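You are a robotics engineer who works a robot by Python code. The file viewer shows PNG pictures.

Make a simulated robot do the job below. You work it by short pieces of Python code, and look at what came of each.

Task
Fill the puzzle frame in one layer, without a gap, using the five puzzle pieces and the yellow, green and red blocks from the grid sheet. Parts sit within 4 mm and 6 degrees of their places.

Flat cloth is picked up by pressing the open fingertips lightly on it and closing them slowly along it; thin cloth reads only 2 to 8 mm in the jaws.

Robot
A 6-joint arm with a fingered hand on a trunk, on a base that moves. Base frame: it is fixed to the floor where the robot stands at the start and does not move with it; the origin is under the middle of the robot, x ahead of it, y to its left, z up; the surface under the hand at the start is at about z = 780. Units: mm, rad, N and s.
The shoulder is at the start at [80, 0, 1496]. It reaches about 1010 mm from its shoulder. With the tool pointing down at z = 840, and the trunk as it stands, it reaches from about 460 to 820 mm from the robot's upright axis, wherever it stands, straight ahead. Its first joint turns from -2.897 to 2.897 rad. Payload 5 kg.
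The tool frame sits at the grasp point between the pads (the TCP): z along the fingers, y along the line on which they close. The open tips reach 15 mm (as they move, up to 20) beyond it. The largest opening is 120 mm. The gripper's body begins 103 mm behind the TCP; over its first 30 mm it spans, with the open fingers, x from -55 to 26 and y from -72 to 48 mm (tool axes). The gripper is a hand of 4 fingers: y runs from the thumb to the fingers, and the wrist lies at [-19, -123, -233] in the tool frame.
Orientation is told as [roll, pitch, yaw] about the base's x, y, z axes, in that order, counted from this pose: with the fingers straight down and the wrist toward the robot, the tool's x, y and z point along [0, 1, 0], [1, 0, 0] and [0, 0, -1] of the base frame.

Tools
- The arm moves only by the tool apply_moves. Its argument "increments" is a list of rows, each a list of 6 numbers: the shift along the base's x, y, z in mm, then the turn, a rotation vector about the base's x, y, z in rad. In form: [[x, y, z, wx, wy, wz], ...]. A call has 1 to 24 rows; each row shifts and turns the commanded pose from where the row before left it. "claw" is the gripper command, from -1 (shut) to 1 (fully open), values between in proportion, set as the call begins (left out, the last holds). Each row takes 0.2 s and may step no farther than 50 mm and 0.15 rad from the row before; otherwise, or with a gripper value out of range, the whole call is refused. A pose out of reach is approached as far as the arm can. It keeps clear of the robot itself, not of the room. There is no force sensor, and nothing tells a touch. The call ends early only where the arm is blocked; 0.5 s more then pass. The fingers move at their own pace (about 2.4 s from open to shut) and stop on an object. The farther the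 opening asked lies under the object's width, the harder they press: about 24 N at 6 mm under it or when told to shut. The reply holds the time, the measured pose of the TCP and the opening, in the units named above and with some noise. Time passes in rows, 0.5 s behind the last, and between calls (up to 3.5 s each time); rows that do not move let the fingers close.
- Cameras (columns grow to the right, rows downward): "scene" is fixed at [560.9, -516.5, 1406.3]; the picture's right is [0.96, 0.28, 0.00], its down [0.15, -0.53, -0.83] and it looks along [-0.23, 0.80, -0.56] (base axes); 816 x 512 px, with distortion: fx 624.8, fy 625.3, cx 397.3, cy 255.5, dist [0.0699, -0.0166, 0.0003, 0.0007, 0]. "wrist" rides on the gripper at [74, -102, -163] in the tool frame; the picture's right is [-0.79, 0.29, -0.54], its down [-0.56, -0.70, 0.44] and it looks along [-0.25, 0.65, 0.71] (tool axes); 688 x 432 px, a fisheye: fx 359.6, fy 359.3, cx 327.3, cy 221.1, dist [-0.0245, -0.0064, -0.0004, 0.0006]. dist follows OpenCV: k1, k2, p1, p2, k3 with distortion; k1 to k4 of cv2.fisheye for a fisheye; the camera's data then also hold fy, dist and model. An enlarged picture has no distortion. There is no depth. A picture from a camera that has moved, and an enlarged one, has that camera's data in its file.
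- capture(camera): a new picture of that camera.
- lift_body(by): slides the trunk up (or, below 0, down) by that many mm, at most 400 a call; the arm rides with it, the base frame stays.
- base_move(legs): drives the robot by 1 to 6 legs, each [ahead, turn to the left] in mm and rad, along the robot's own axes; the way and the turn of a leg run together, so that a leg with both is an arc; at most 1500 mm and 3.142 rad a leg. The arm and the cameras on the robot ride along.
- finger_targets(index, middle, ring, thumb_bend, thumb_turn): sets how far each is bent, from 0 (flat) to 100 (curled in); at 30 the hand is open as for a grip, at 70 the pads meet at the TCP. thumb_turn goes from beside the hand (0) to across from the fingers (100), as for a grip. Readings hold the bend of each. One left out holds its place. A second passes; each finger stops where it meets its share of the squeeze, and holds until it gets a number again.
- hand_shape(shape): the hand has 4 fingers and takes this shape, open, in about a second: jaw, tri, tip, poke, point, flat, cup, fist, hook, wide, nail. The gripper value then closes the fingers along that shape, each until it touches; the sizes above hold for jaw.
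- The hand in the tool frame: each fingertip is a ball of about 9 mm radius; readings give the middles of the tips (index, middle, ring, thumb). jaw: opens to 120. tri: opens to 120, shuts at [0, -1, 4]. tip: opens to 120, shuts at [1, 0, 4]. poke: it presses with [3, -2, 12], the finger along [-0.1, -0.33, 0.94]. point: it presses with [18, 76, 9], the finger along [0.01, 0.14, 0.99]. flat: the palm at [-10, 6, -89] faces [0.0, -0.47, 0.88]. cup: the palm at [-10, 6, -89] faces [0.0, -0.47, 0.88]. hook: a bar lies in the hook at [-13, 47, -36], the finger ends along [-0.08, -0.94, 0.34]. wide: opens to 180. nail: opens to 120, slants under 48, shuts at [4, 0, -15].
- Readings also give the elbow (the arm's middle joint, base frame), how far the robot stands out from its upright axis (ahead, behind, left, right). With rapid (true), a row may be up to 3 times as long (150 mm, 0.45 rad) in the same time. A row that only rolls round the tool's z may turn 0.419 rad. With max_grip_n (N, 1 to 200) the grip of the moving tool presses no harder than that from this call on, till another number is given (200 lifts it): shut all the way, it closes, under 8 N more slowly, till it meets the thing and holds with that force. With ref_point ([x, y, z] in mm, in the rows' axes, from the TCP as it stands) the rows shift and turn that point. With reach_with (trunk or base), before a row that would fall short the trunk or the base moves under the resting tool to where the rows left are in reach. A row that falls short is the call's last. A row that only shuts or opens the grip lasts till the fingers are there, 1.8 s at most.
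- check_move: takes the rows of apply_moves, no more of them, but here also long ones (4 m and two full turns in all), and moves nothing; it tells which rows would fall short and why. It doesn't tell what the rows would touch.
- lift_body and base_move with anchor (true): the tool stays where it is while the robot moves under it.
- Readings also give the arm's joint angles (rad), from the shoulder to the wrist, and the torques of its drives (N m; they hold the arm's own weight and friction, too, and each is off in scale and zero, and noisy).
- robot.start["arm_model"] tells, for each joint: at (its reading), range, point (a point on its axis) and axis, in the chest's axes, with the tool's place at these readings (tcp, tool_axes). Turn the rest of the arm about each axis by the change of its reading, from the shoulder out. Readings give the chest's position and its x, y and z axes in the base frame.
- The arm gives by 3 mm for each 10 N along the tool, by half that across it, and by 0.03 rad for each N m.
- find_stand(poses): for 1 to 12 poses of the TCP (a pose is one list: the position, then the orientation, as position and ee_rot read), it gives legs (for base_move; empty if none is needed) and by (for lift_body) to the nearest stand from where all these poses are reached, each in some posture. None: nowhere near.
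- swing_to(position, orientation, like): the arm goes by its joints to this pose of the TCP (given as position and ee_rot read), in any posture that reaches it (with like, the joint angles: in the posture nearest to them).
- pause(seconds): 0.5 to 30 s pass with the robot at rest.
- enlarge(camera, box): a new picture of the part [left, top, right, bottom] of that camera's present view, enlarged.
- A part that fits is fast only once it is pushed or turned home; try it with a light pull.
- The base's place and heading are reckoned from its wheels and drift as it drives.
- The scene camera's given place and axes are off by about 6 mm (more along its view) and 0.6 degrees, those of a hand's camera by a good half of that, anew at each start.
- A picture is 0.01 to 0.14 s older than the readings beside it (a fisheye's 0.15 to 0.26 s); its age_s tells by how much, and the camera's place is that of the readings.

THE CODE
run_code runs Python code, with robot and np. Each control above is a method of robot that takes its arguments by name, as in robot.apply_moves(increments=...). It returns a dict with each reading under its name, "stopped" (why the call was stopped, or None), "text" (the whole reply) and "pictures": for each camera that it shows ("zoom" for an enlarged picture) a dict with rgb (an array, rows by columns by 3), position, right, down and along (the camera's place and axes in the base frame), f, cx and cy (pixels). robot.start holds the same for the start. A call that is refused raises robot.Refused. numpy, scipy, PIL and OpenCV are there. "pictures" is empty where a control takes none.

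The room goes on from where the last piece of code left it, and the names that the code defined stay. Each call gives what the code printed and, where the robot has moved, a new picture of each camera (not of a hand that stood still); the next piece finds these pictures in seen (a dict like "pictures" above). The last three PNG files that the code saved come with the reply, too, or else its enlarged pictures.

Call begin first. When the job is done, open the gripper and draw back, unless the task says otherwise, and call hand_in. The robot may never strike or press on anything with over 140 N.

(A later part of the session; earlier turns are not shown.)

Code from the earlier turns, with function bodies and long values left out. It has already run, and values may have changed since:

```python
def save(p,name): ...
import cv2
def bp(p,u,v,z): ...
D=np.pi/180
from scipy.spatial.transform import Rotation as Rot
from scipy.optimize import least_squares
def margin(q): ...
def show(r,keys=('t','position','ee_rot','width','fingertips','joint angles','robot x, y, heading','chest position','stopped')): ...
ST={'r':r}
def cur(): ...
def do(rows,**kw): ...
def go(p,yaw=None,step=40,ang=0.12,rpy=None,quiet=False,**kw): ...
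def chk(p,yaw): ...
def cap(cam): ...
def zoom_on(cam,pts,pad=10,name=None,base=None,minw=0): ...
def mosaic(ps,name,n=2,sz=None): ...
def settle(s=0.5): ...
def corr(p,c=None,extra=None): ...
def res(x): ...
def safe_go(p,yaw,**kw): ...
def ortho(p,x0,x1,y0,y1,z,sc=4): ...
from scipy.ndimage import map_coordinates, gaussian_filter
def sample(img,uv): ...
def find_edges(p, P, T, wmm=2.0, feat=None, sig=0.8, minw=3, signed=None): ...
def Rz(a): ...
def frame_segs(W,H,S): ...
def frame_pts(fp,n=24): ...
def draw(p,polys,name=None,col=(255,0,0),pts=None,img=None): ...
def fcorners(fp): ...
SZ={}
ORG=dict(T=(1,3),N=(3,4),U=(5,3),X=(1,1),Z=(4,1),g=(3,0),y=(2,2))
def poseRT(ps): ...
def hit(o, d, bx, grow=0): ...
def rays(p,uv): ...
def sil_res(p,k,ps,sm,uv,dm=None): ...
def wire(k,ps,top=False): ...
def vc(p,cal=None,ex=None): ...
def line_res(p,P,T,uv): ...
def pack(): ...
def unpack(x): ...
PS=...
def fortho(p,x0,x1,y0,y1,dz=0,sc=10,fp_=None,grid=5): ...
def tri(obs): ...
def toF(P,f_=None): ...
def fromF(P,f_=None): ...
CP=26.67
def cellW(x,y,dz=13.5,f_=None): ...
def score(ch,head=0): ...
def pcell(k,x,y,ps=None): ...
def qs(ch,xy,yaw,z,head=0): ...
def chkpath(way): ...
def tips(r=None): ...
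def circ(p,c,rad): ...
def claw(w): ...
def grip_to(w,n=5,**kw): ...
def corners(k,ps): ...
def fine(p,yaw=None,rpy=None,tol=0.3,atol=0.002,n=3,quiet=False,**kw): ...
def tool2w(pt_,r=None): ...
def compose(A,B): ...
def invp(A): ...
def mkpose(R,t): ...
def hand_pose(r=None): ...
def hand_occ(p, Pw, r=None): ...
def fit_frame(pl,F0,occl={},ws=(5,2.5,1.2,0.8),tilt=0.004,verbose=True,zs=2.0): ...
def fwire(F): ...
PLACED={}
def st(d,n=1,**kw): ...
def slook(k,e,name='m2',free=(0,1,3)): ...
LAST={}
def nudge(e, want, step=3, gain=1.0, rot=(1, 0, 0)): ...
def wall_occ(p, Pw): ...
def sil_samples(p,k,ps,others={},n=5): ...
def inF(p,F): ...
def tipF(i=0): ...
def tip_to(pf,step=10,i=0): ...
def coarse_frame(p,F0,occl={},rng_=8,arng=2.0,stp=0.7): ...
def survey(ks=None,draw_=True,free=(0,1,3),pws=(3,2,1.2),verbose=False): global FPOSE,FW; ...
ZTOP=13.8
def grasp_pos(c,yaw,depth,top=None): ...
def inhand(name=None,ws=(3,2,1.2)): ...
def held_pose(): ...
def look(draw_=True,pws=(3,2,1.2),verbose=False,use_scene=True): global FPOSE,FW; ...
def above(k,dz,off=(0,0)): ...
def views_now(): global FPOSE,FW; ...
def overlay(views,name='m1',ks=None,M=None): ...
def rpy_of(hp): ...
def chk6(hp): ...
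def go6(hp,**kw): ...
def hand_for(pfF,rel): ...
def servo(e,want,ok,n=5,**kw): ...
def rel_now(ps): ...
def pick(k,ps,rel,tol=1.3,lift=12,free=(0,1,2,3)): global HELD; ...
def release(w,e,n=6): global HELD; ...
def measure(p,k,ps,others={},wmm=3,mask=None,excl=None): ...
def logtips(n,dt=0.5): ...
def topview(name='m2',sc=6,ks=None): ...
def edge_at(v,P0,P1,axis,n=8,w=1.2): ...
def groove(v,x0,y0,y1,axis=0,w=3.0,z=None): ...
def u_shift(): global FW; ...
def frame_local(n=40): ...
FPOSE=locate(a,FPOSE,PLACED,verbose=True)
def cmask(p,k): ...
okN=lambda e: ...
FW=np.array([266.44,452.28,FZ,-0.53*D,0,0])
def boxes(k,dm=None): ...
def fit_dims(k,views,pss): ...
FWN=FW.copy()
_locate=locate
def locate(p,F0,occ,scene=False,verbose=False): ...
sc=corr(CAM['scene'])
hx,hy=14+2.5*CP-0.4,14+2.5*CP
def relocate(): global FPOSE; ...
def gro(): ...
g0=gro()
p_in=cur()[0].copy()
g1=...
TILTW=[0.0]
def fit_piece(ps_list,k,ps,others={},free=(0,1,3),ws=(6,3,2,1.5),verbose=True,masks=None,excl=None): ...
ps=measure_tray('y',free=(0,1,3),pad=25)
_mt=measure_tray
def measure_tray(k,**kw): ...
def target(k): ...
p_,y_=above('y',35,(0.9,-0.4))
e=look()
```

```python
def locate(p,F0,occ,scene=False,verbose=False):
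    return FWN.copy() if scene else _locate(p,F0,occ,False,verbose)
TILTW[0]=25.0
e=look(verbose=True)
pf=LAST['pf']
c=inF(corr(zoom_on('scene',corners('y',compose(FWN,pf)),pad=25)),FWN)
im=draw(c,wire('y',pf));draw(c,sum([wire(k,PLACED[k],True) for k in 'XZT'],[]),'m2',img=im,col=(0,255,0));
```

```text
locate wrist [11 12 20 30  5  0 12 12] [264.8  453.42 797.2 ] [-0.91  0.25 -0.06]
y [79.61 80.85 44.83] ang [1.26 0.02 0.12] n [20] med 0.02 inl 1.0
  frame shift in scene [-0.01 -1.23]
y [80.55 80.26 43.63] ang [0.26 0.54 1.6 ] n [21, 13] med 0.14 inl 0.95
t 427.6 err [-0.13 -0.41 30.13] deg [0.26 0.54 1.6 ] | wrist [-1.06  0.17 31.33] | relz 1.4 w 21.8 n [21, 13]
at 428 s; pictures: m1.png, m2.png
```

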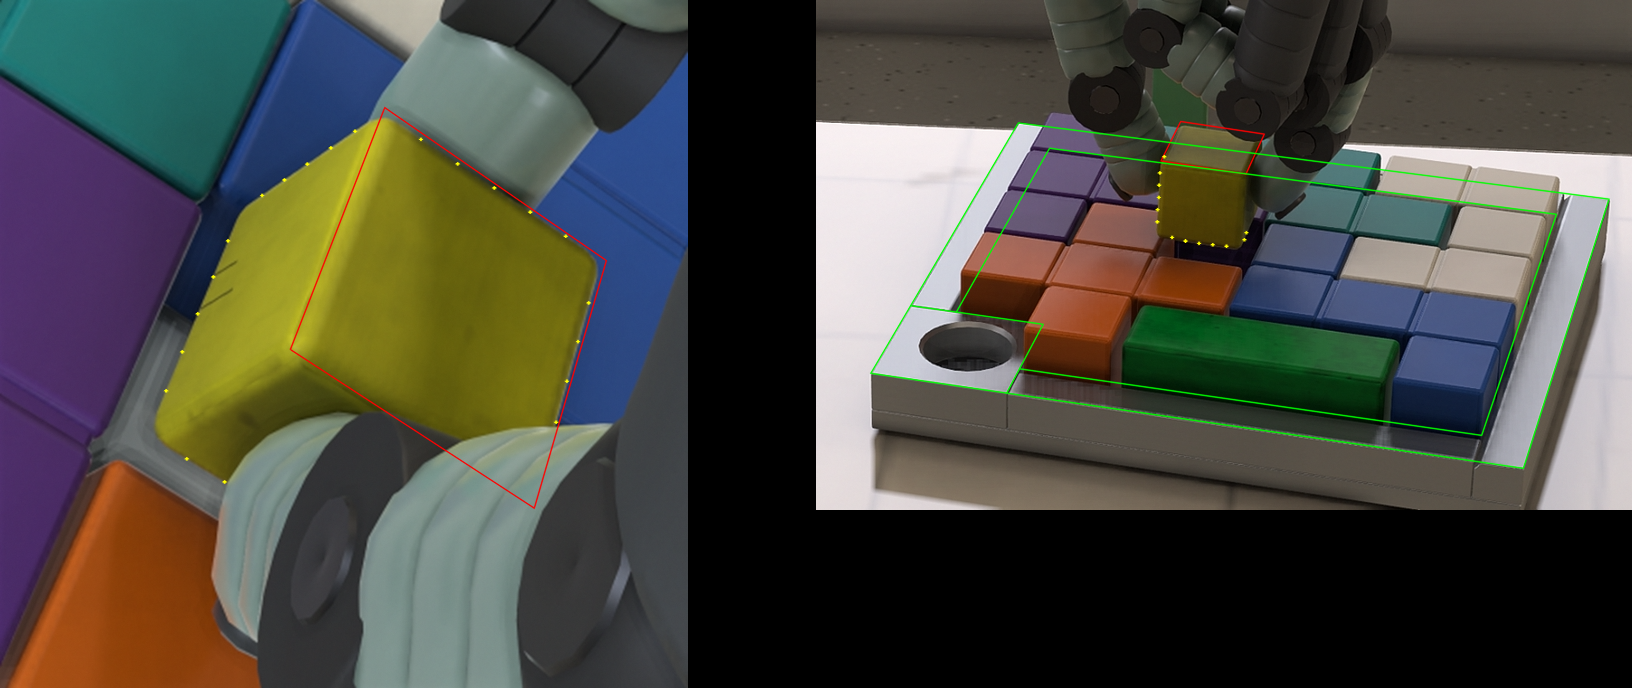

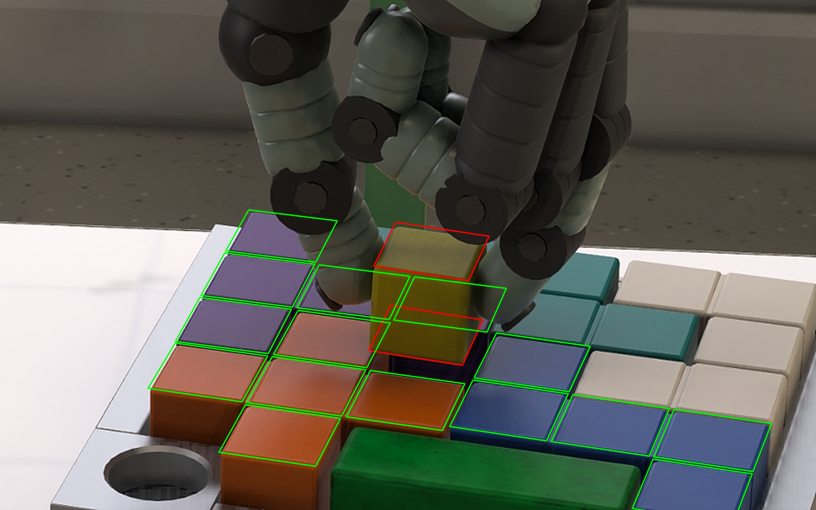

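```python
_look=look
def look(**kw):
    e=_look(**kw);e=e.copy();e[0]-=25*e[5];e[1]+=25*e[4];print('     bottom',e[:3]);return e
e=look(draw_=False)
oky=lambda e:abs(e[0]-0.9)<0.8 and abs(e[1]+0.4)<0.9 and abs(e[3])<2*D and e[2]<28.5
e=servo(e,(0.9,-0.4,27.0,0),oky,n=6)
nudge(e,(0.9,-0.4,22.5,0));e=look()
```

```text
t 427.6 err [-0.06 -0.48 30.08] deg [0.06 0.65 2.12] | wrist [-1.18  0.19 31.43] | relz 1.4 w 21.8 n [21, 13]
     bottom [-0.98 -0.2  30.08]
t 428.5 err [ 0.76 -1.02 28.04] deg [10.18  0.09  2.  ] | wrist [ 0.25 -0.32 28.56] | relz 4.0 w 21.8 n [16, 20]
     bottom [-0.11 -0.97 28.04]
t 429.8 err [ 2.64  0.46 26.51] deg [-6.19  0.27  0.47] | wrist [ 2.17  0.79 27.11] | relz 4.9 w 21.7 n [21, 10]
     bottom [ 2.43  0.58 26.51]
t 430.8 err [ 1.68 -0.8  26.48] deg [-1.97  0.31  0.3 ] | wrist [ 0.99 -0.36 27.31] | relz 2.9 w 21.7 n [20, 12]
     bottom [ 1.55 -0.66 26.48]
t 431.5 err [ 0.89 -0.36 24.7 ] deg [-0.73  0.03  0.35] | wrist [ 0.78 -0.32 24.76] | relz 3.4 w 21.7 n [20, 6]
     bottom [ 0.74 -0.34 24.7 ]
at 432 s; pictures: scene, wrist, m1.png
```

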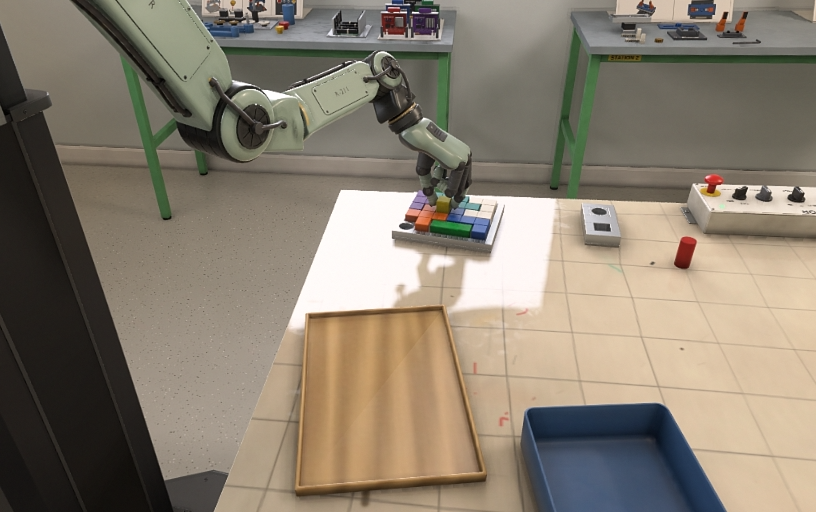

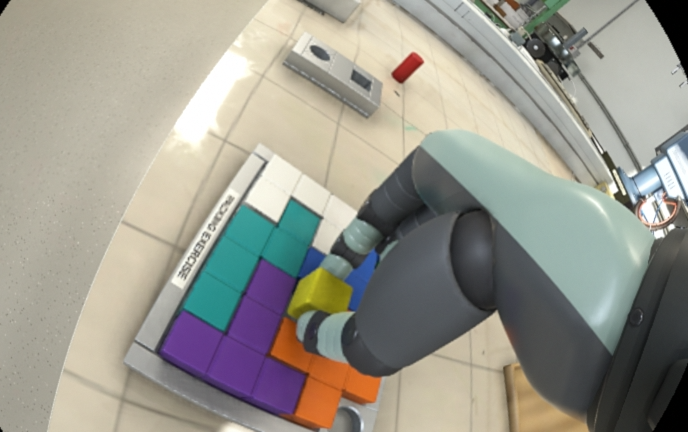

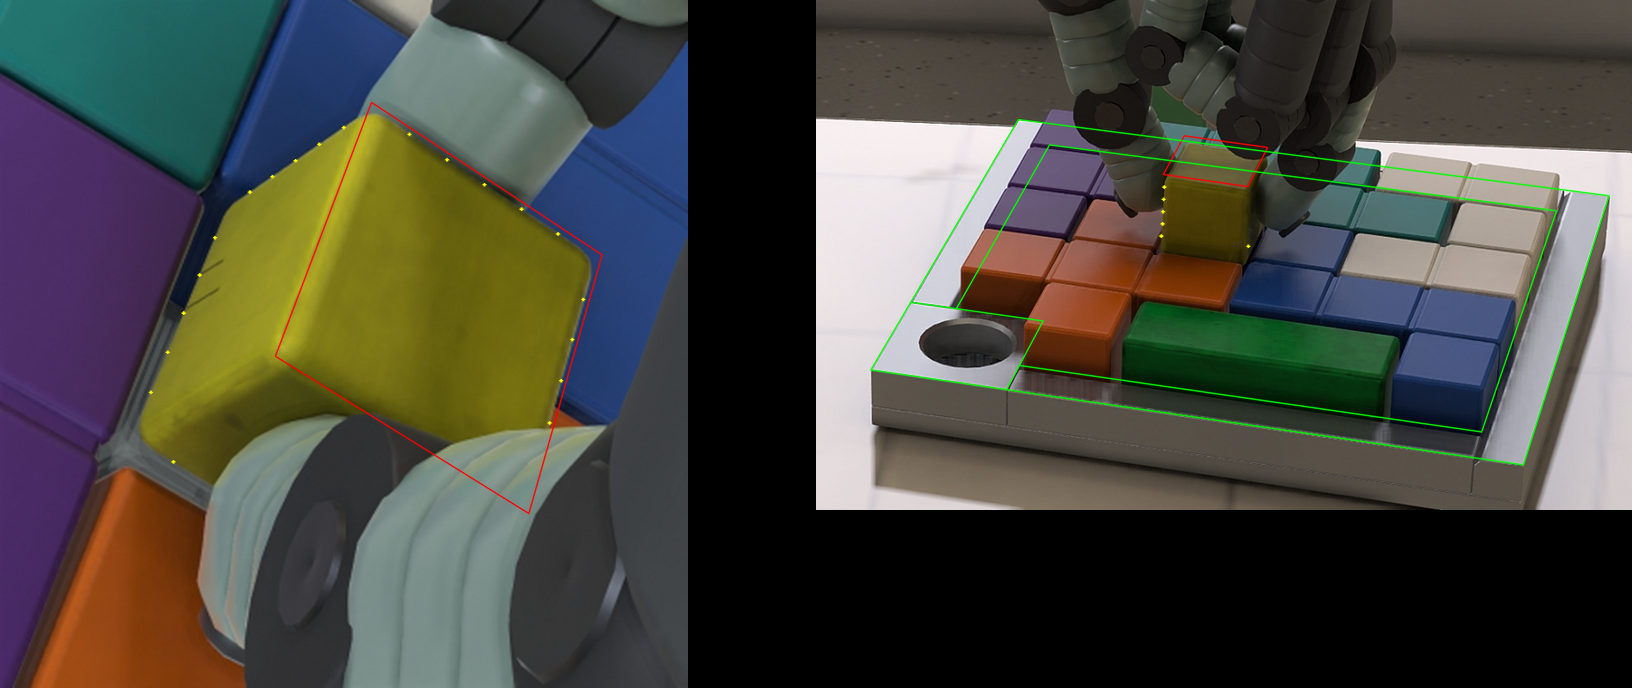

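```python
nudge(e,(0.9,-0.4,19.0,np.degrees(e[3])));e=look();print(tipF(0),tipF(3))
```

```text
t 432.1 err [ 0.93 -1.34 20.16] deg [ 0.73 -0.2   0.13] | wrist [ 2.22 -2.21 18.5 ] | relz 2.3 w 21.7 n [19, 5]
     bottom [ 0.87 -1.43 20.16]
[101.45  80.36  26.35] [62.45 79.8  29.2 ]
at 432 s; pictures: scene, wrist, m1.png
```

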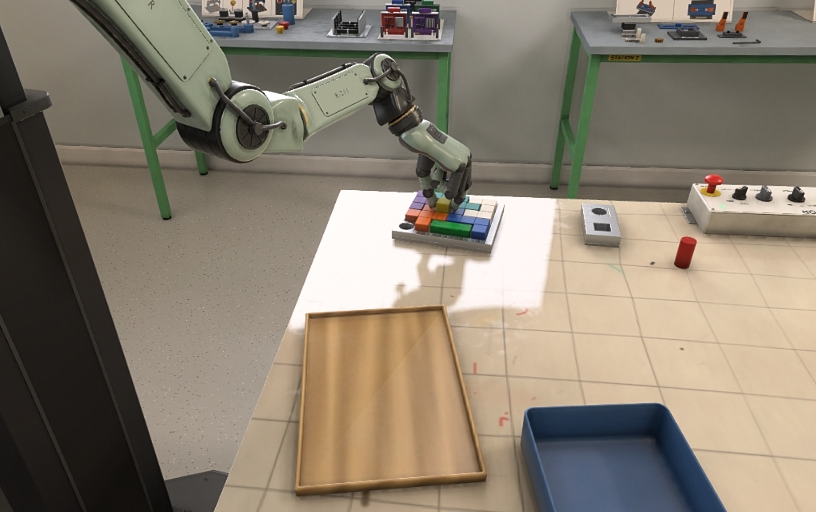

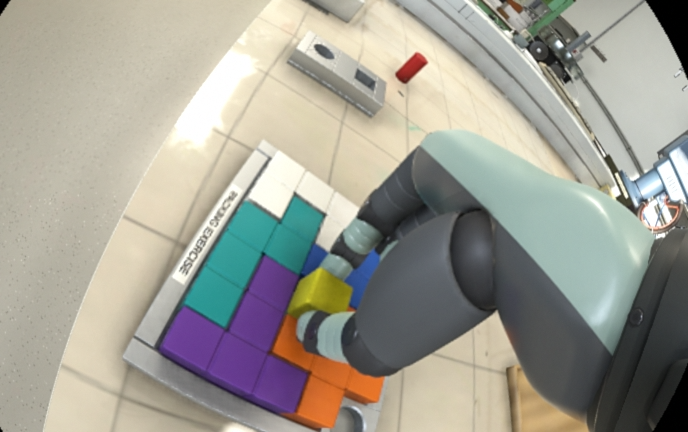

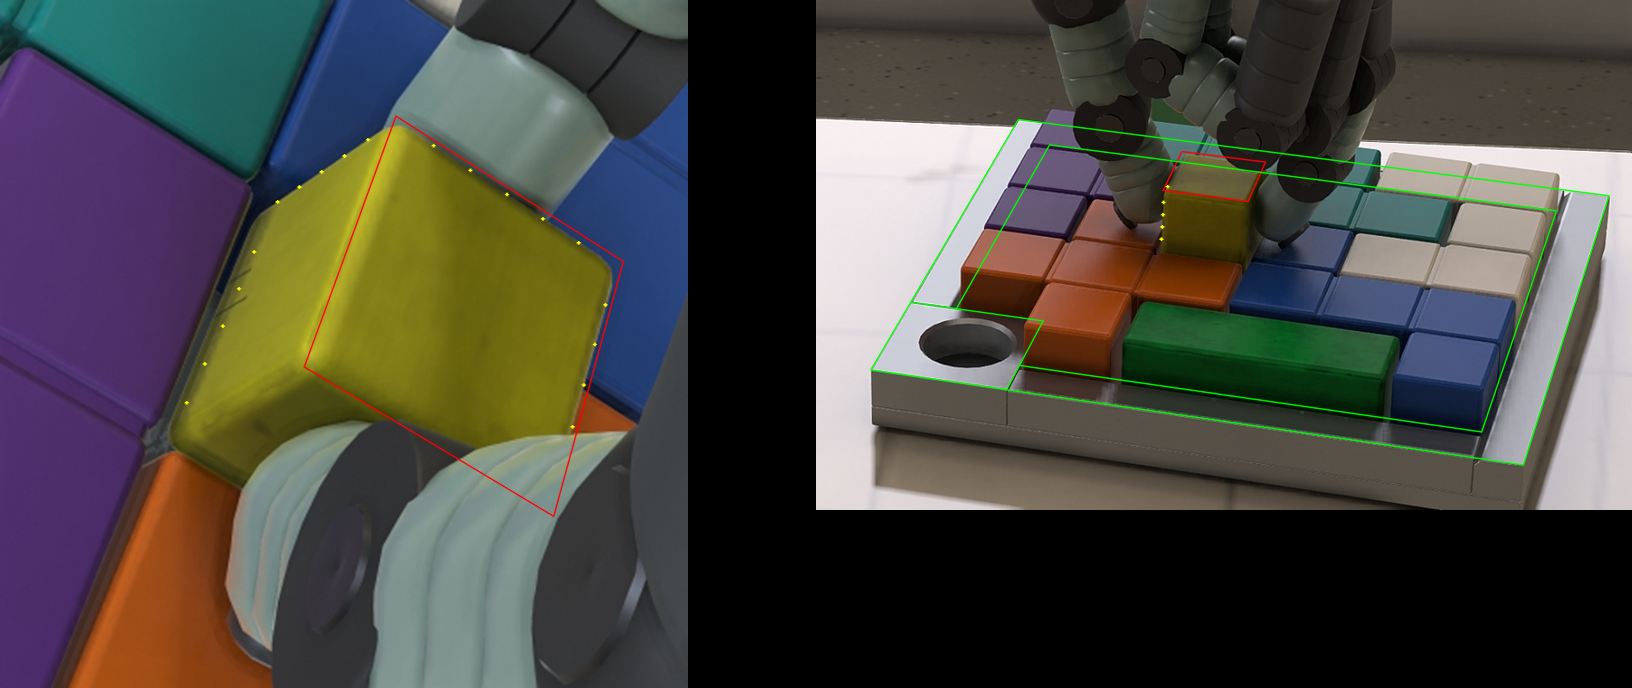

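```python
do([[0,0.4,-2.0,0,0,0]])
grip_to(46,n=6)
PLACED['y']=target('y')+[0.9,-0.4,0,0,0,0];HELD=None
a=zoom_on('wrist',corners('y',compose(FPOSE,PLACED['y'])),pad=35)
c=zoom_on('scene',corners('y',compose(FW,PLACED['y'])),pad=35)
mosaic([a,c],'m1')
```

```text
w 48.1 tips [-0.1, 34.9, 5.3] [0.2, -37.0, 4.2]
at 436 s; pictures: scene, wrist, m1.png
```

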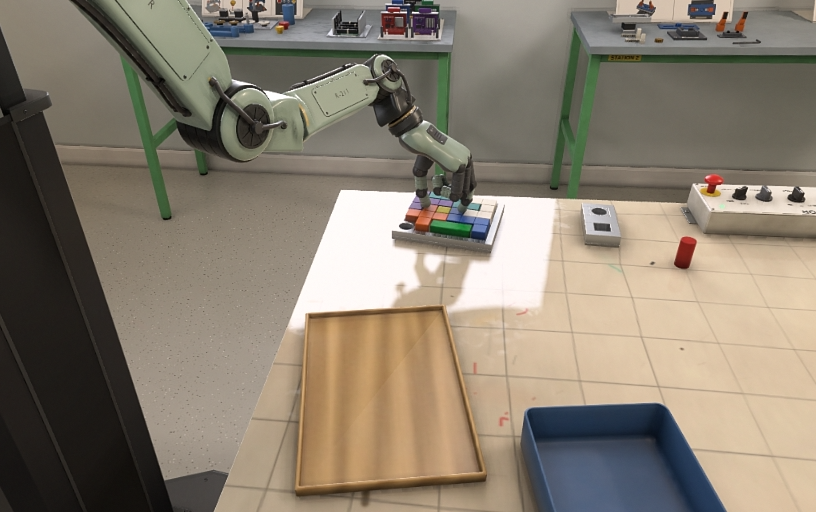

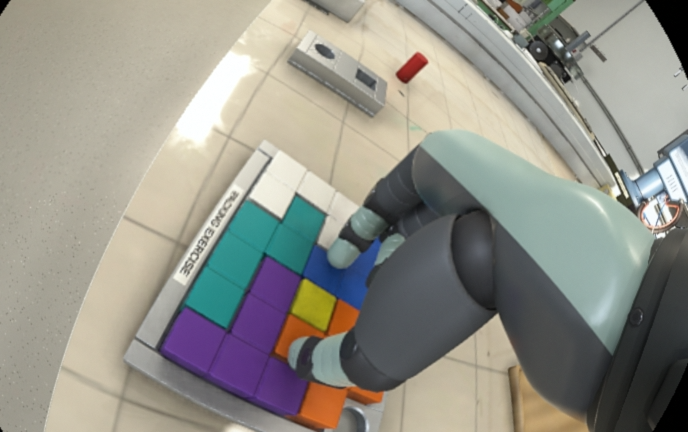

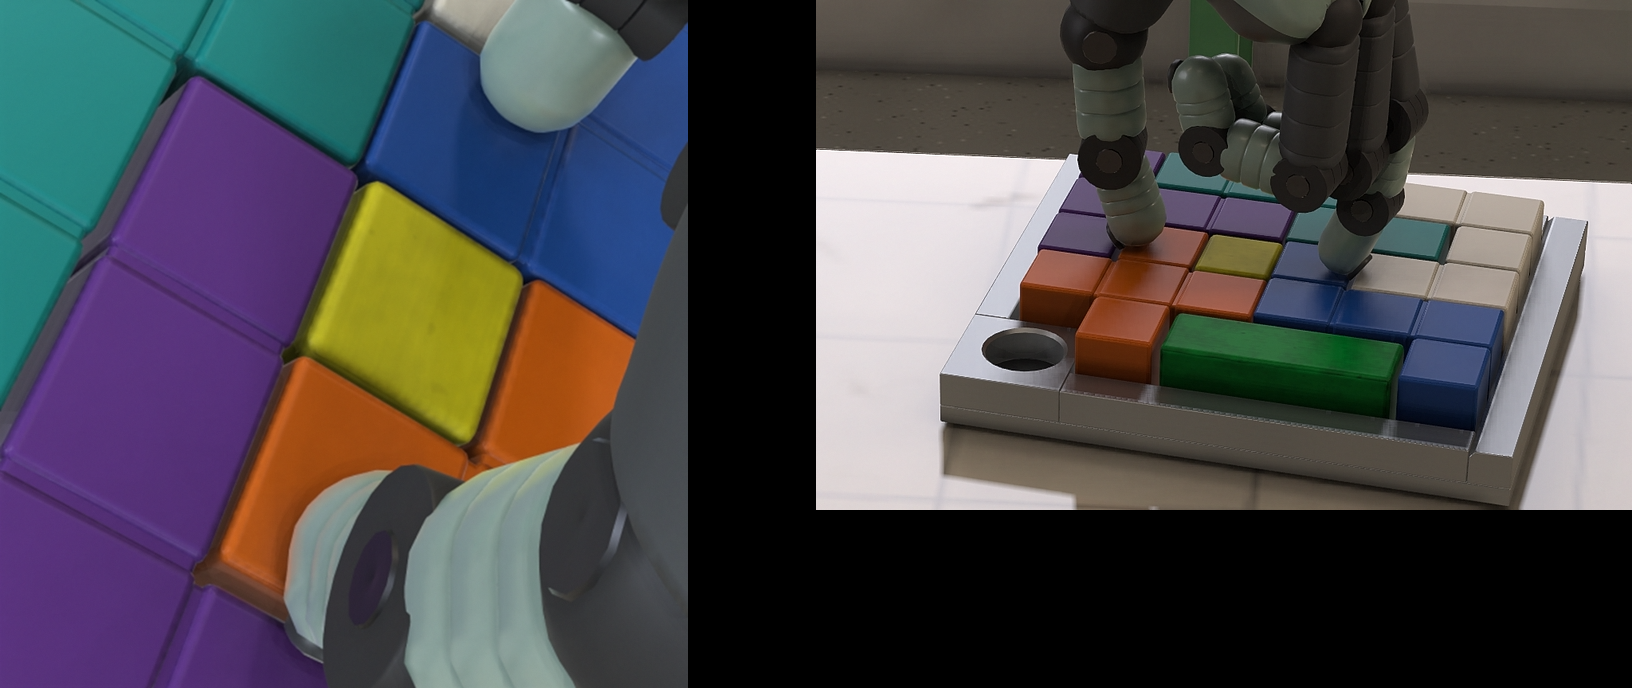

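```python
go(cur()[0]+[0,0,25],step=8);safe_go((480,470,900),0);settle()
def cyl_fit(views,x0,free=(0,1,2,3,4),verbose=True,ws=(6,3,1.5),occl=None):
    # x: bottom centre x,y,z, diameter, height, tilt rx, ry
    x=np.array(x0,float);free=list(free);rr=1.2
    def axis(x): return Rot.from_rotvec([x[5],x[6],0]).as_matrix()
    def samples(p,x):
        R=axis(x);o=R.T@(p['position']-x[:3]);rad=x[3]/2;a0=np.arctan2(o[1],o[0]);da=np.arccos(rad/np.hypot(o[0],o[1]));out=[]
        for s_ in(-1,1):
            for u in np.linspace(0.08,0.92,14): out.append((0,a0+s_*da,u))
        for t_ in np.linspace(-1,1,13)*(da-0.15): out.append((1,a0+t_,0))
        for t_ in np.linspace(-1,1,13)*(np.pi-da-0.15): out.append((1,a0+np.pi+t_,1))
        return np.array(out)
    def geom(x,sm):
        R=axis(x);a=sm[:,1];rad=x[3]/2-rr;z=np.where(sm[:,0]==0,sm[:,2]*x[4],np.where(sm[:,2]==0,rr,x[4]-rr))
        P_=np.c_[rad*np.cos(a),rad*np.sin(a),z];T_=np.where(sm[:,:1]==0,[[0,0,1.]],np.c_[-np.sin(a),np.cos(a),0*a])
        N_=np.c_[np.cos(a),np.sin(a),np.where(sm[:,0]==0,0,np.where(sm[:,2]==0,-1,1))]
        return P_@R.T+x[:3],T_@R.T,N_@R.T
    for w in ws:
        M=[]
        for p in views:
            sm=samples(p,x);P_,T_,N_=geom(x,sm);nn=np.cross(T_,P_-p['position']);nn/=np.linalg.norm(nn,axis=1)[:,None];nn*=np.sign((nn*N_).sum(1))[:,None]
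            uv,n,g=find_edges(p,P_+nn*rr,T_,w,feat=cmask(p,'r').astype(float),sig=1.2,signed=nn);ok=g>0.18
            img=gaussian_filter(np.asarray(p['rgb'],float),(0.8,0.8,0));ss=np.arange(-5,6)*0.5
            gg=np.linalg.norm(np.gradient(sample(img,uv[:,None]+ss[None,:,None]*n[:,None]),axis=1),axis=2)**4+1e-9
            uv=uv+n*((gg*ss).sum(1)/gg.sum(1))[:,None]
            if occl: ok&=~occl(p,P_+nn*rr)
            M.append((sm[ok],uv[ok]))
        def f(y):
            q=x.copy();q[free]=y;r=[]
            for p,(sm,uv) in zip(views,M):
                if len(sm)==0: continue
                P_,T_,N_=geom(q,sm);d=rays(p,uv)@np.stack([p['right'],p['down'],p['along']]);nn=np.cross(T_,d);nn/=np.linalg.norm(nn,axis=1)[:,None];nn*=np.sign((nn*N_).sum(1))[:,None]
                r.append(((p['position']-P_)*nn).sum(1)-rr)
            return np.concatenate(r+[(y-x[free])*0.02,q[5:]*1.0])
        s_=least_squares(f,x[free],loss='cauchy',f_scale=max(0.25,w/6),x_scale=np.array([1,1,1,1,1,.02,.02])[free]);x[free]=s_.x
    if verbose: print('cyl',x[:5],np.degrees(x[5:]),'n',[len(m[0]) for m in M],'med',np.median(np.abs(s_.fun)).round(2))
    return x,M
def cwire(x):
    R=Rot.from_rotvec([x[5],x[6],0]).as_matrix();a=np.linspace(0,2*np.pi,40)
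    return [np.c_[x[3]/2*np.cos(a),x[3]/2*np.sin(a),0*a+z]@R.T+x[:3] for z in(0,x[4])]
rs=corr(SZ['r']);c0=bp(rs,1187-816,925-510,780.5)
cx,M=cyl_fit([rs],np.r_[c0,25,50,0,0],free=(0,1,3,4))
a=corr(zoom_on('wrist',np.concatenate(cwire(cx)),pad=25))
cx2,M=cyl_fit([rs,a],cx)
mosaic([draw(v,cwire(cx2),pts=m[1]) for v,m in zip([rs,a],M)],'m1')
for p_,y_ in [((120,480,920),-30),((100,520,920),0),((150,450,920),-50)]: print(chk(p_,y_).split('\n')[0])
```

```text
at [349.3, 532.0, 850.2] [0.002, -0.002, -0.014] w 42.6 q [-1.26, 0.408, 0.0, 1.227, -0.62, -1.443, 1.293] chest z 1456.2
at [481.0, 471.8, 899.1] [0.002, 0.005, -0.002] w 42.6 q [-0.986, 0.414, 0.0, 1.365, -0.527, -1.412, 0.974] chest z 1456.1
cyl [777.93 501.55 780.5   24.36  51.61] [0. 0.] n [51] med 0.05
cyl [778.04 502.35 781.67  24.24  51.85] [0. 0.] n [52, 54] med 0.19
would fall short: row 1 (row 1: joint 5 at its end (1 is at the shoulder); short by 89.0 mm and 0.14 rad; the last pose is in reach with the trunk moved by 100.0 mm; with reach_with the robot looks for a place from which the rows are in reach)
every row is in reach
would fall short: row 1 (row 1: joint 5 at its end (1 is at the shoulder); short by 124.0 mm and 0.314 rad; no clear posture reaches the last pose from here; it does with the base -300.0 mm ahead and 0.0 to the left; it does with the tool turned by [0.524, -0.035, 0.0] rad about the base axes; with reach_with the robot looks for a place from which the rows are in reach)
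at 438 s; pictures: scene, wrist, m1.png
```

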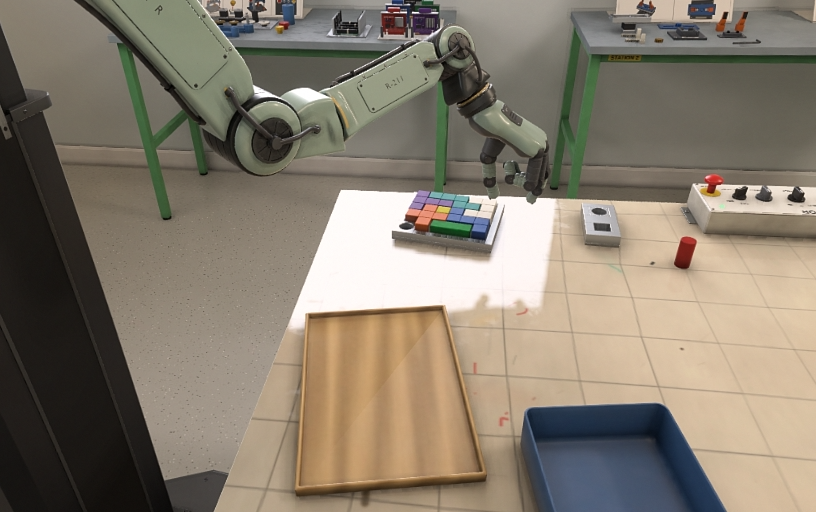

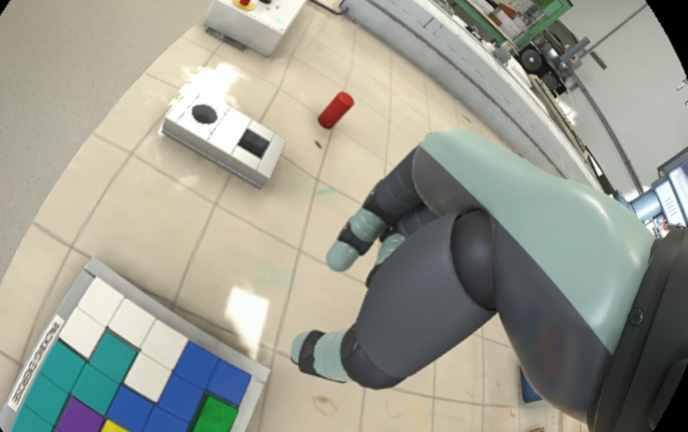

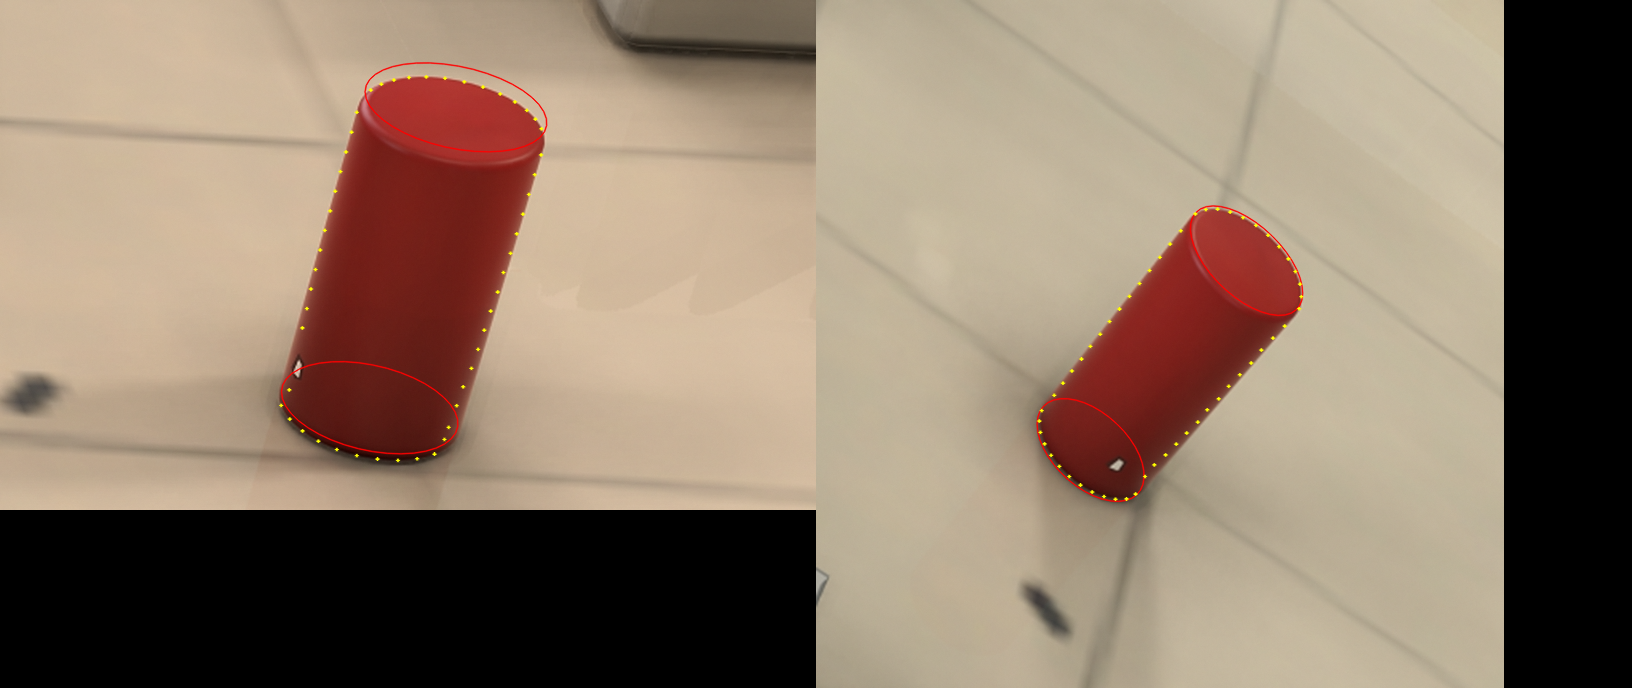

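```python
safe_go((300,500,925),0);safe_go((100,520,920),0);settle()
w=cap('wrist');save(w,'m1.png')
print(ST['r']['stands out'])
for bx,by,hd in [(60,0,0),(100,0,0),(130,0,0),(60,30,0.5),(80,40,0.5)]:
    o=[]
    for cz in (1250,1300,1350,1400):
        q=[qs(np.array([bx,by,cz]),(778,502),35,z,hd) for z in(822,880)]
        o.append('%d: ---'%cz if any(x is None for x in q) else '%d: m%.2f el%.2f'%(cz,min(margin(x) for x in q),min(x[3] for x in q)))
    print(bx,by,hd,o)
```

```text
at [299.8, 498.4, 924.2] [0.001, -0.002, 0.005] w 42.6 q [-1.332, 0.3, 0.0, 1.614, -0.63, -1.7, 1.173] chest z 1457.8
at [100.0, 520.1, 921.9] [0.001, 0.003, -0.004] w 42.6 q [-1.738, 0.339, 0.0, 1.546, -0.682, -1.92, 1.511] chest z 1456.9
[296.0, 296.0, 610.0, 338.0]
60 0 0 ['1250: m0.77 el0.83', '1300: m0.64 el0.68', '1350: m0.32 el0.36', '1400: ---']
100 0 0 ['1250: m0.66 el1.05', '1300: m0.77 el0.94', '1350: m0.75 el0.79', '1400: m0.48 el0.52']
130 0 0 ['1250: m0.60 el1.19', '1300: m0.71 el1.09', '1350: m0.83 el0.96', '1400: m0.74 el0.77']
60 30 0.5 ['1250: m0.66 el1.05', '1300: m0.78 el0.94', '1350: m0.75 el0.78', '1400: m0.47 el0.51']
80 40 0.5 ['1250: m0.60 el1.18', '1300: m0.71 el1.08', '1350: m0.84 el0.95', '1400: m0.72 el0.76']
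at 442 s; pictures: scene, wrist, m1.png
```

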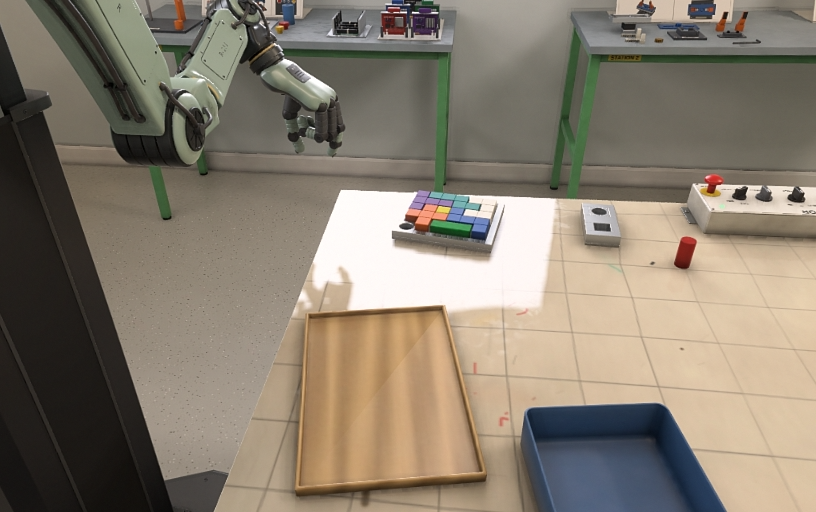

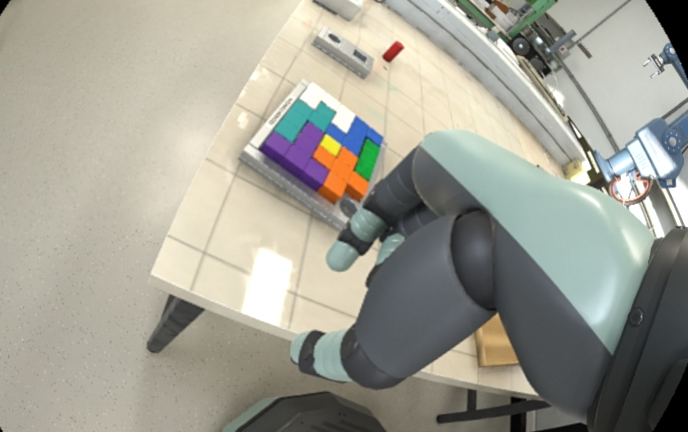

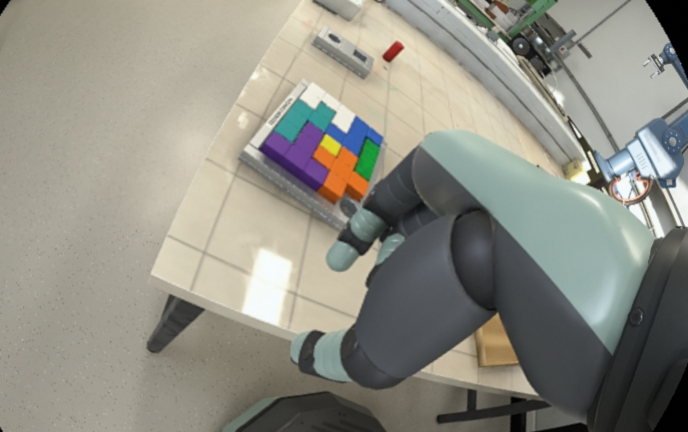

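```python
wc=corr(w|{'cam':'wrist'})
print('left leg foot',bp(wc,153,349,0),'right foot',bp(wc,440,418,0),'table corner',bp(wc,151,274,781))
print('column front', [bp(sc,178,500,z) for z in (200,300)], 'at table height',bp(sc,97,240,781))
safe_go((330,500,935),20);safe_go((520,400,940),35)
ST['r']=robot.base_move(legs=[[100,0]]);show(ST['r'])
ST['r']=robot.lift_body(by=-135,anchor=True);settle(1);show(ST['r'])
print(chk((778,502,885),35).split('\n')[0],chk((778,502,822),35).split('\n')[0])
```

```text
left leg foot [176.6  562.46   0.  ] right foot [ 398.92 -618.57    0.  ] table corner [103.3 619.4 781. ]
column front [array([-149.82,  190.25,  200.  ]), array([-90.92, 131.84, 300.  ])] at table height [-264.24  302.79  781.  ]
at [330.8, 499.6, 936.3] [0.0, -0.002, 0.35] w 42.6 q [-1.218, 0.251, 0.0, 1.719, -0.478, -1.522, 0.778] chest z 1456.5
at [520.1, 402.9, 939.7] [-0.004, -0.002, 0.614] w 42.6 q [-0.709, 0.295, 0.0, 1.665, -0.061, -1.316, 0.089] chest z 1456.5
t: 447.3; position: [621.0, 402.1, 938.4]; ee_rot: [-0.003, -0.001, 0.609]; width: 42.6; fingertips: [[0.5, 32.0, 4.7], [-10.6, -4.5, -55.4], [-32.8, -8.1, -65.1], [0.3, -33.3, 4.6]]; joint angles: [-0.709, 0.295, 0.0, 1.665, -0.063, -1.316, 0.091]; robot x, y, heading: [82.6, 4.1, -0.003]; chest position: [82.2, 0.9, 1457.4]; stopped: None
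t: 450.9; position: [618.7, 402.1, 938.6]; ee_rot: [-0.003, -0.001, 0.609]; width: 42.6; fingertips: [[0.5, 32.0, 4.7], [-10.6, -4.5, -55.4], [-32.8, -8.1, -65.1], [0.3, -33.3, 4.6]]; joint angles: [-0.709, 0.44, 0.0, 1.876, -0.061, -1.67, 0.068]; robot x, y, heading: [82.5, 4.1, -0.003]; chest position: [81.6, -0.1, 1321.9]; stopped: None
every row is in reach every row is in reach
at 451 s; pictures: scene, wrist
```

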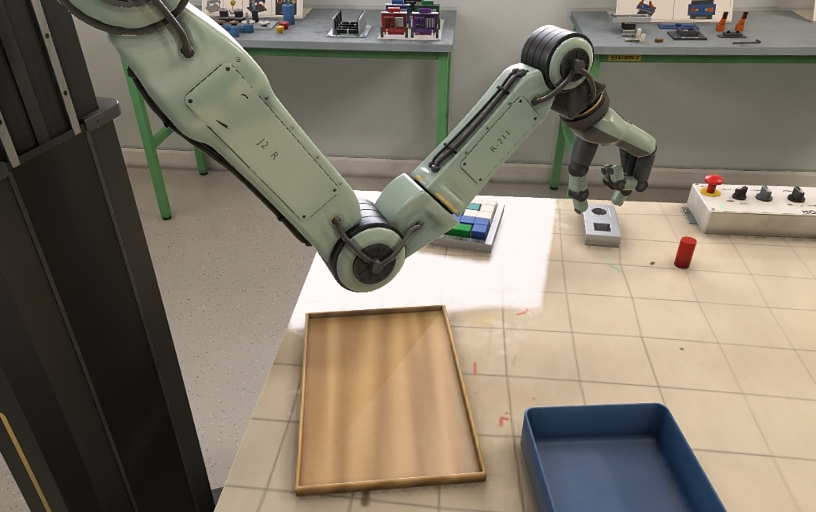

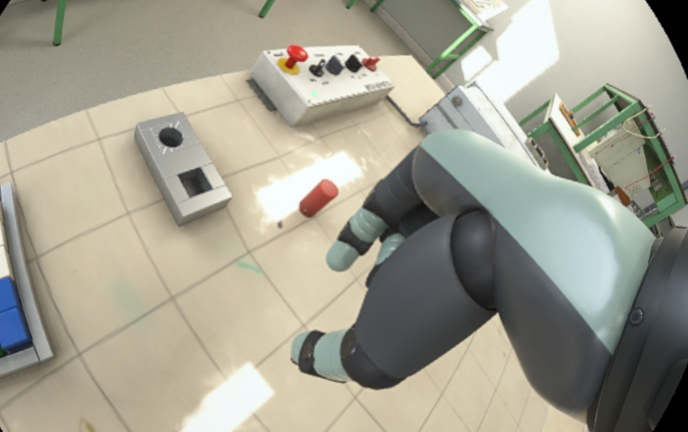

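```python
print(ST['r']['elbow'])
ST['r']=robot.hand_shape(shape='tri');settle(1);show(ST['r'],('width','fingertips'))
r=grip_to(24,n=8,max_grip_n=10);print(r['fingertips'])
r=grip_to(52,n=5);print(r['fingertips'])
safe_go((778,502,885),35);settle();print(ST['r']['elbow'])
a=corr(zoom_on('wrist',np.concatenate(cwire(cx2)),pad=35))
cxw,M=cyl_fit([a],np.r_[778,502,780.8,24.3,51.7,0,0],free=(0,1),ws=(8,4,1.5))
tp=tips()
b=zoom_on('scene',np.r_[tp,cwire(cxw)[0]],pad=20)
mosaic([draw(a,cwire(cxw)+[circ(a,t_,9) for t_ in tp],pts=M[0][1]),b],'m1')
```

```text
[320.3, 137.0, 969.9]
width: 114.6; fingertips: [[10.6, 66.9, 4.1], [-11.0, 68.7, 5.2], [-32.8, -8.1, -65.1], [-0.3, -69.7, 1.5]]
w 25.2 tips [11.1, 20.8, 3.8] [0.2, -22.8, 3.0]
[[11.1, 20.8, 3.8], [-11.2, 21.7, 4.4], [-33.1, -8.1, -65.7], [0.2, -22.8, 3.0]]
w 51.0 tips [9.8, 34.5, 4.6] [0.2, -36.8, 3.3]
[[9.8, 34.5, 4.6], [-11.0, 35.1, 3.6], [-33.1, -8.1, -65.7], [0.2, -36.8, 3.3]]
at [780.2, 503.3, 885.3] [-0.003, 0.006, 0.612] w 51.0 q [-0.668, 0.855, 0.0, 0.934, -0.038, -1.15, 0.058] chest z 1321.9
[423.6, 208.1, 1081.9]
cyl [777.88 503.27 780.8   24.3   51.7 ] [0. 0.] n [36] med 0.17
at 460 s; pictures: scene, wrist, m1.png
```

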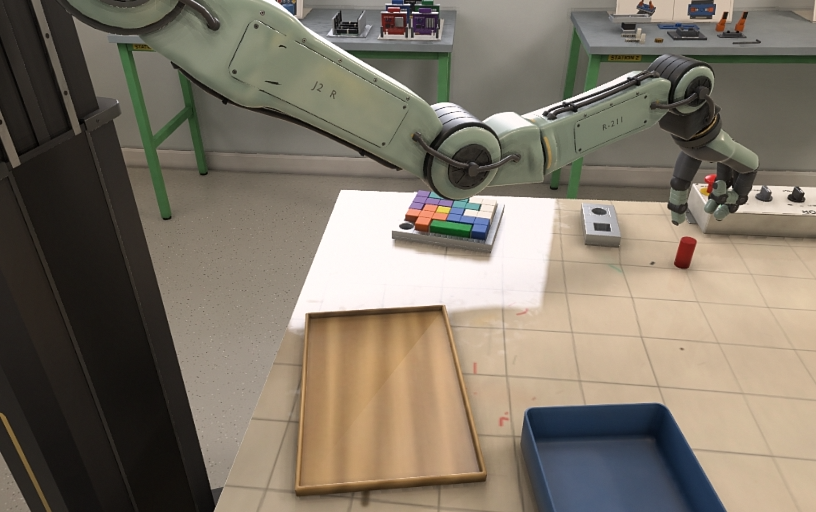

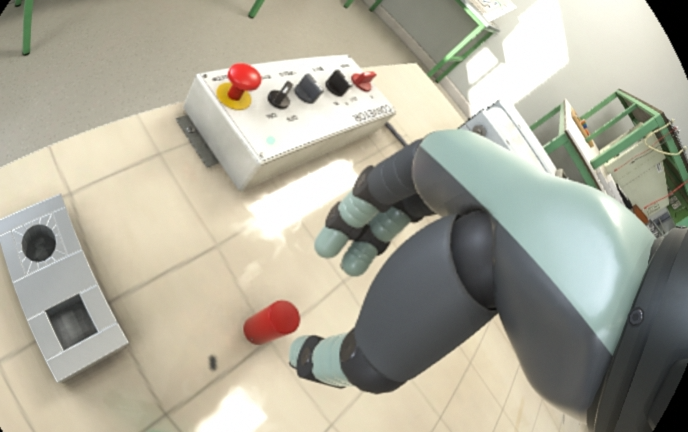

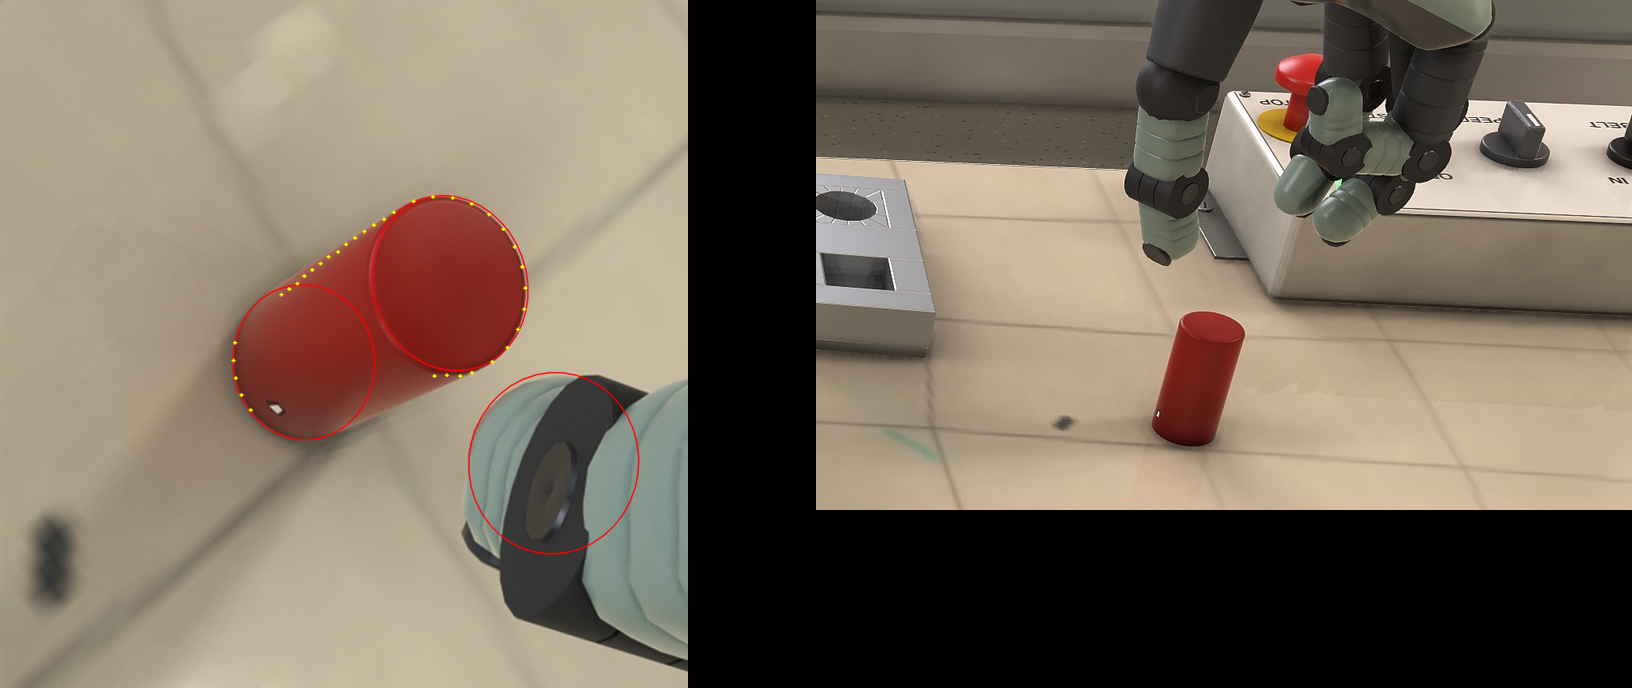

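```python
_cm3=cmask
def cmask(p,k):
    if k=='r':
        hsv=cv2.cvtColor(cv2.GaussianBlur(np.ascontiguousarray(p['rgb']).astype(np.uint8),(0,0),0.8),cv2.COLOR_RGB2HSV).astype(int)
        h,s_,v=hsv[...,0],hsv[...,1],hsv[...,2]
        return ((h<(5 if p.get('inF') else 10))|(h>168))&(s_>65)&(v>25)
    return _cm3(p,k)
def cyl_w(x,free=(0,1),name='m1',ws=(5,2.5,1.2)):
    a=corr(zoom_on('wrist',np.concatenate(cwire(x)),pad=25))
    x,M=cyl_fit([a],x,free=free,ws=ws);draw(a,cwire(x),name,pts=M[0][1]);return x
def cyl_hand(x,z): return np.r_[x[:2],z]-Rz(35*D)@[0.6,-0.3,0]
cxw=cyl_w(cxw)
go(cyl_hand(cxw,850),35,step=8);settle();cxw=cyl_w(cxw)
go(cyl_hand(cxw,824.5),35,step=6);settle()
for i in range(4):
    cxw=cyl_w(cxw);d=cyl_hand(cxw,824.5)-cur()[0];print(d)
    if np.abs(d[:2]).max()<1.0: break
    do([list(np.r_[d*0.8,0,0,0])]);settle()
r=do([[0]*6]*8,claw=-1,max_grip_n=10);show(r,('width','fingertips'))
go(cur()[0]+[0,0,12],step=4);settle(1);show(ST['r'],('width','fingertips'))
x=cxw+[0,0,12,0,0,0,0]
a=corr(zoom_on('wrist',np.concatenate(cwire(x)),pad=25));b=corr(zoom_on('scene',np.concatenate(cwire(x)),pad=25))
xa,Ma=cyl_fit([a],x,free=(0,1,2,5,6),ws=(4,2.5,1.2));xb,Mb=cyl_fit([b],x,free=(0,1,6),ws=(6,2.5,1.2))
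mosaic([draw(a,cwire(xa),pts=Ma[0][1]),draw(b,cwire(xb),pts=Mb[0][1])],'m1')
```

```text
cyl [777.71 503.26 780.8   24.3   51.7 ] [0. 0.] n [54] med 0.18
at [777.0, 502.1, 850.3] [-0.003, -0.001, 0.608] w 51.0 q [-0.67, 0.831, 0.0, 0.874, -0.044, -1.059, 0.066] chest z 1321.9
cyl [777.13 502.51 780.8   24.3   51.7 ] [0. 0.] n [54] med 0.15
at [776.3, 502.3, 826.3] [0.006, 0.004, 0.618] w 51.0 q [-0.665, 0.841, 0.0, 0.785, -0.024, -0.986, 0.052] chest z 1321.9
cyl [776.76 502.47 780.8   24.3   51.7 ] [0. 0.] n [54] med 0.11
[-0.2   0.07 -1.8 ]
width: 20.1; fingertips: [[10.9, 17.5, 4.2], [-11.5, 16.3, 4.0], [-33.5, -4.6, -78.5], [0.8, -17.4, 3.0]]
at [776.5, 502.7, 837.3] [0.006, 0.004, 0.618] w 20.2 q [-0.665, 0.84, 0.0, 0.822, -0.024, -1.019, 0.052] chest z 1321.9
width: 20.0; fingertips: [[10.9, 17.5, 4.2], [-11.5, 16.3, 4.0], [-33.5, -4.6, -78.5], [0.4, -18.1, 3.5]]
cyl [774.39 502.7  795.74  24.3   51.7 ] [-0.07 -0.18] n [38] med 0.02
cyl [776.03 501.9  792.8   24.3   51.7 ] [0.   1.63] n [41] med 0.1
at 469 s; pictures: scene, wrist, m1.png
```

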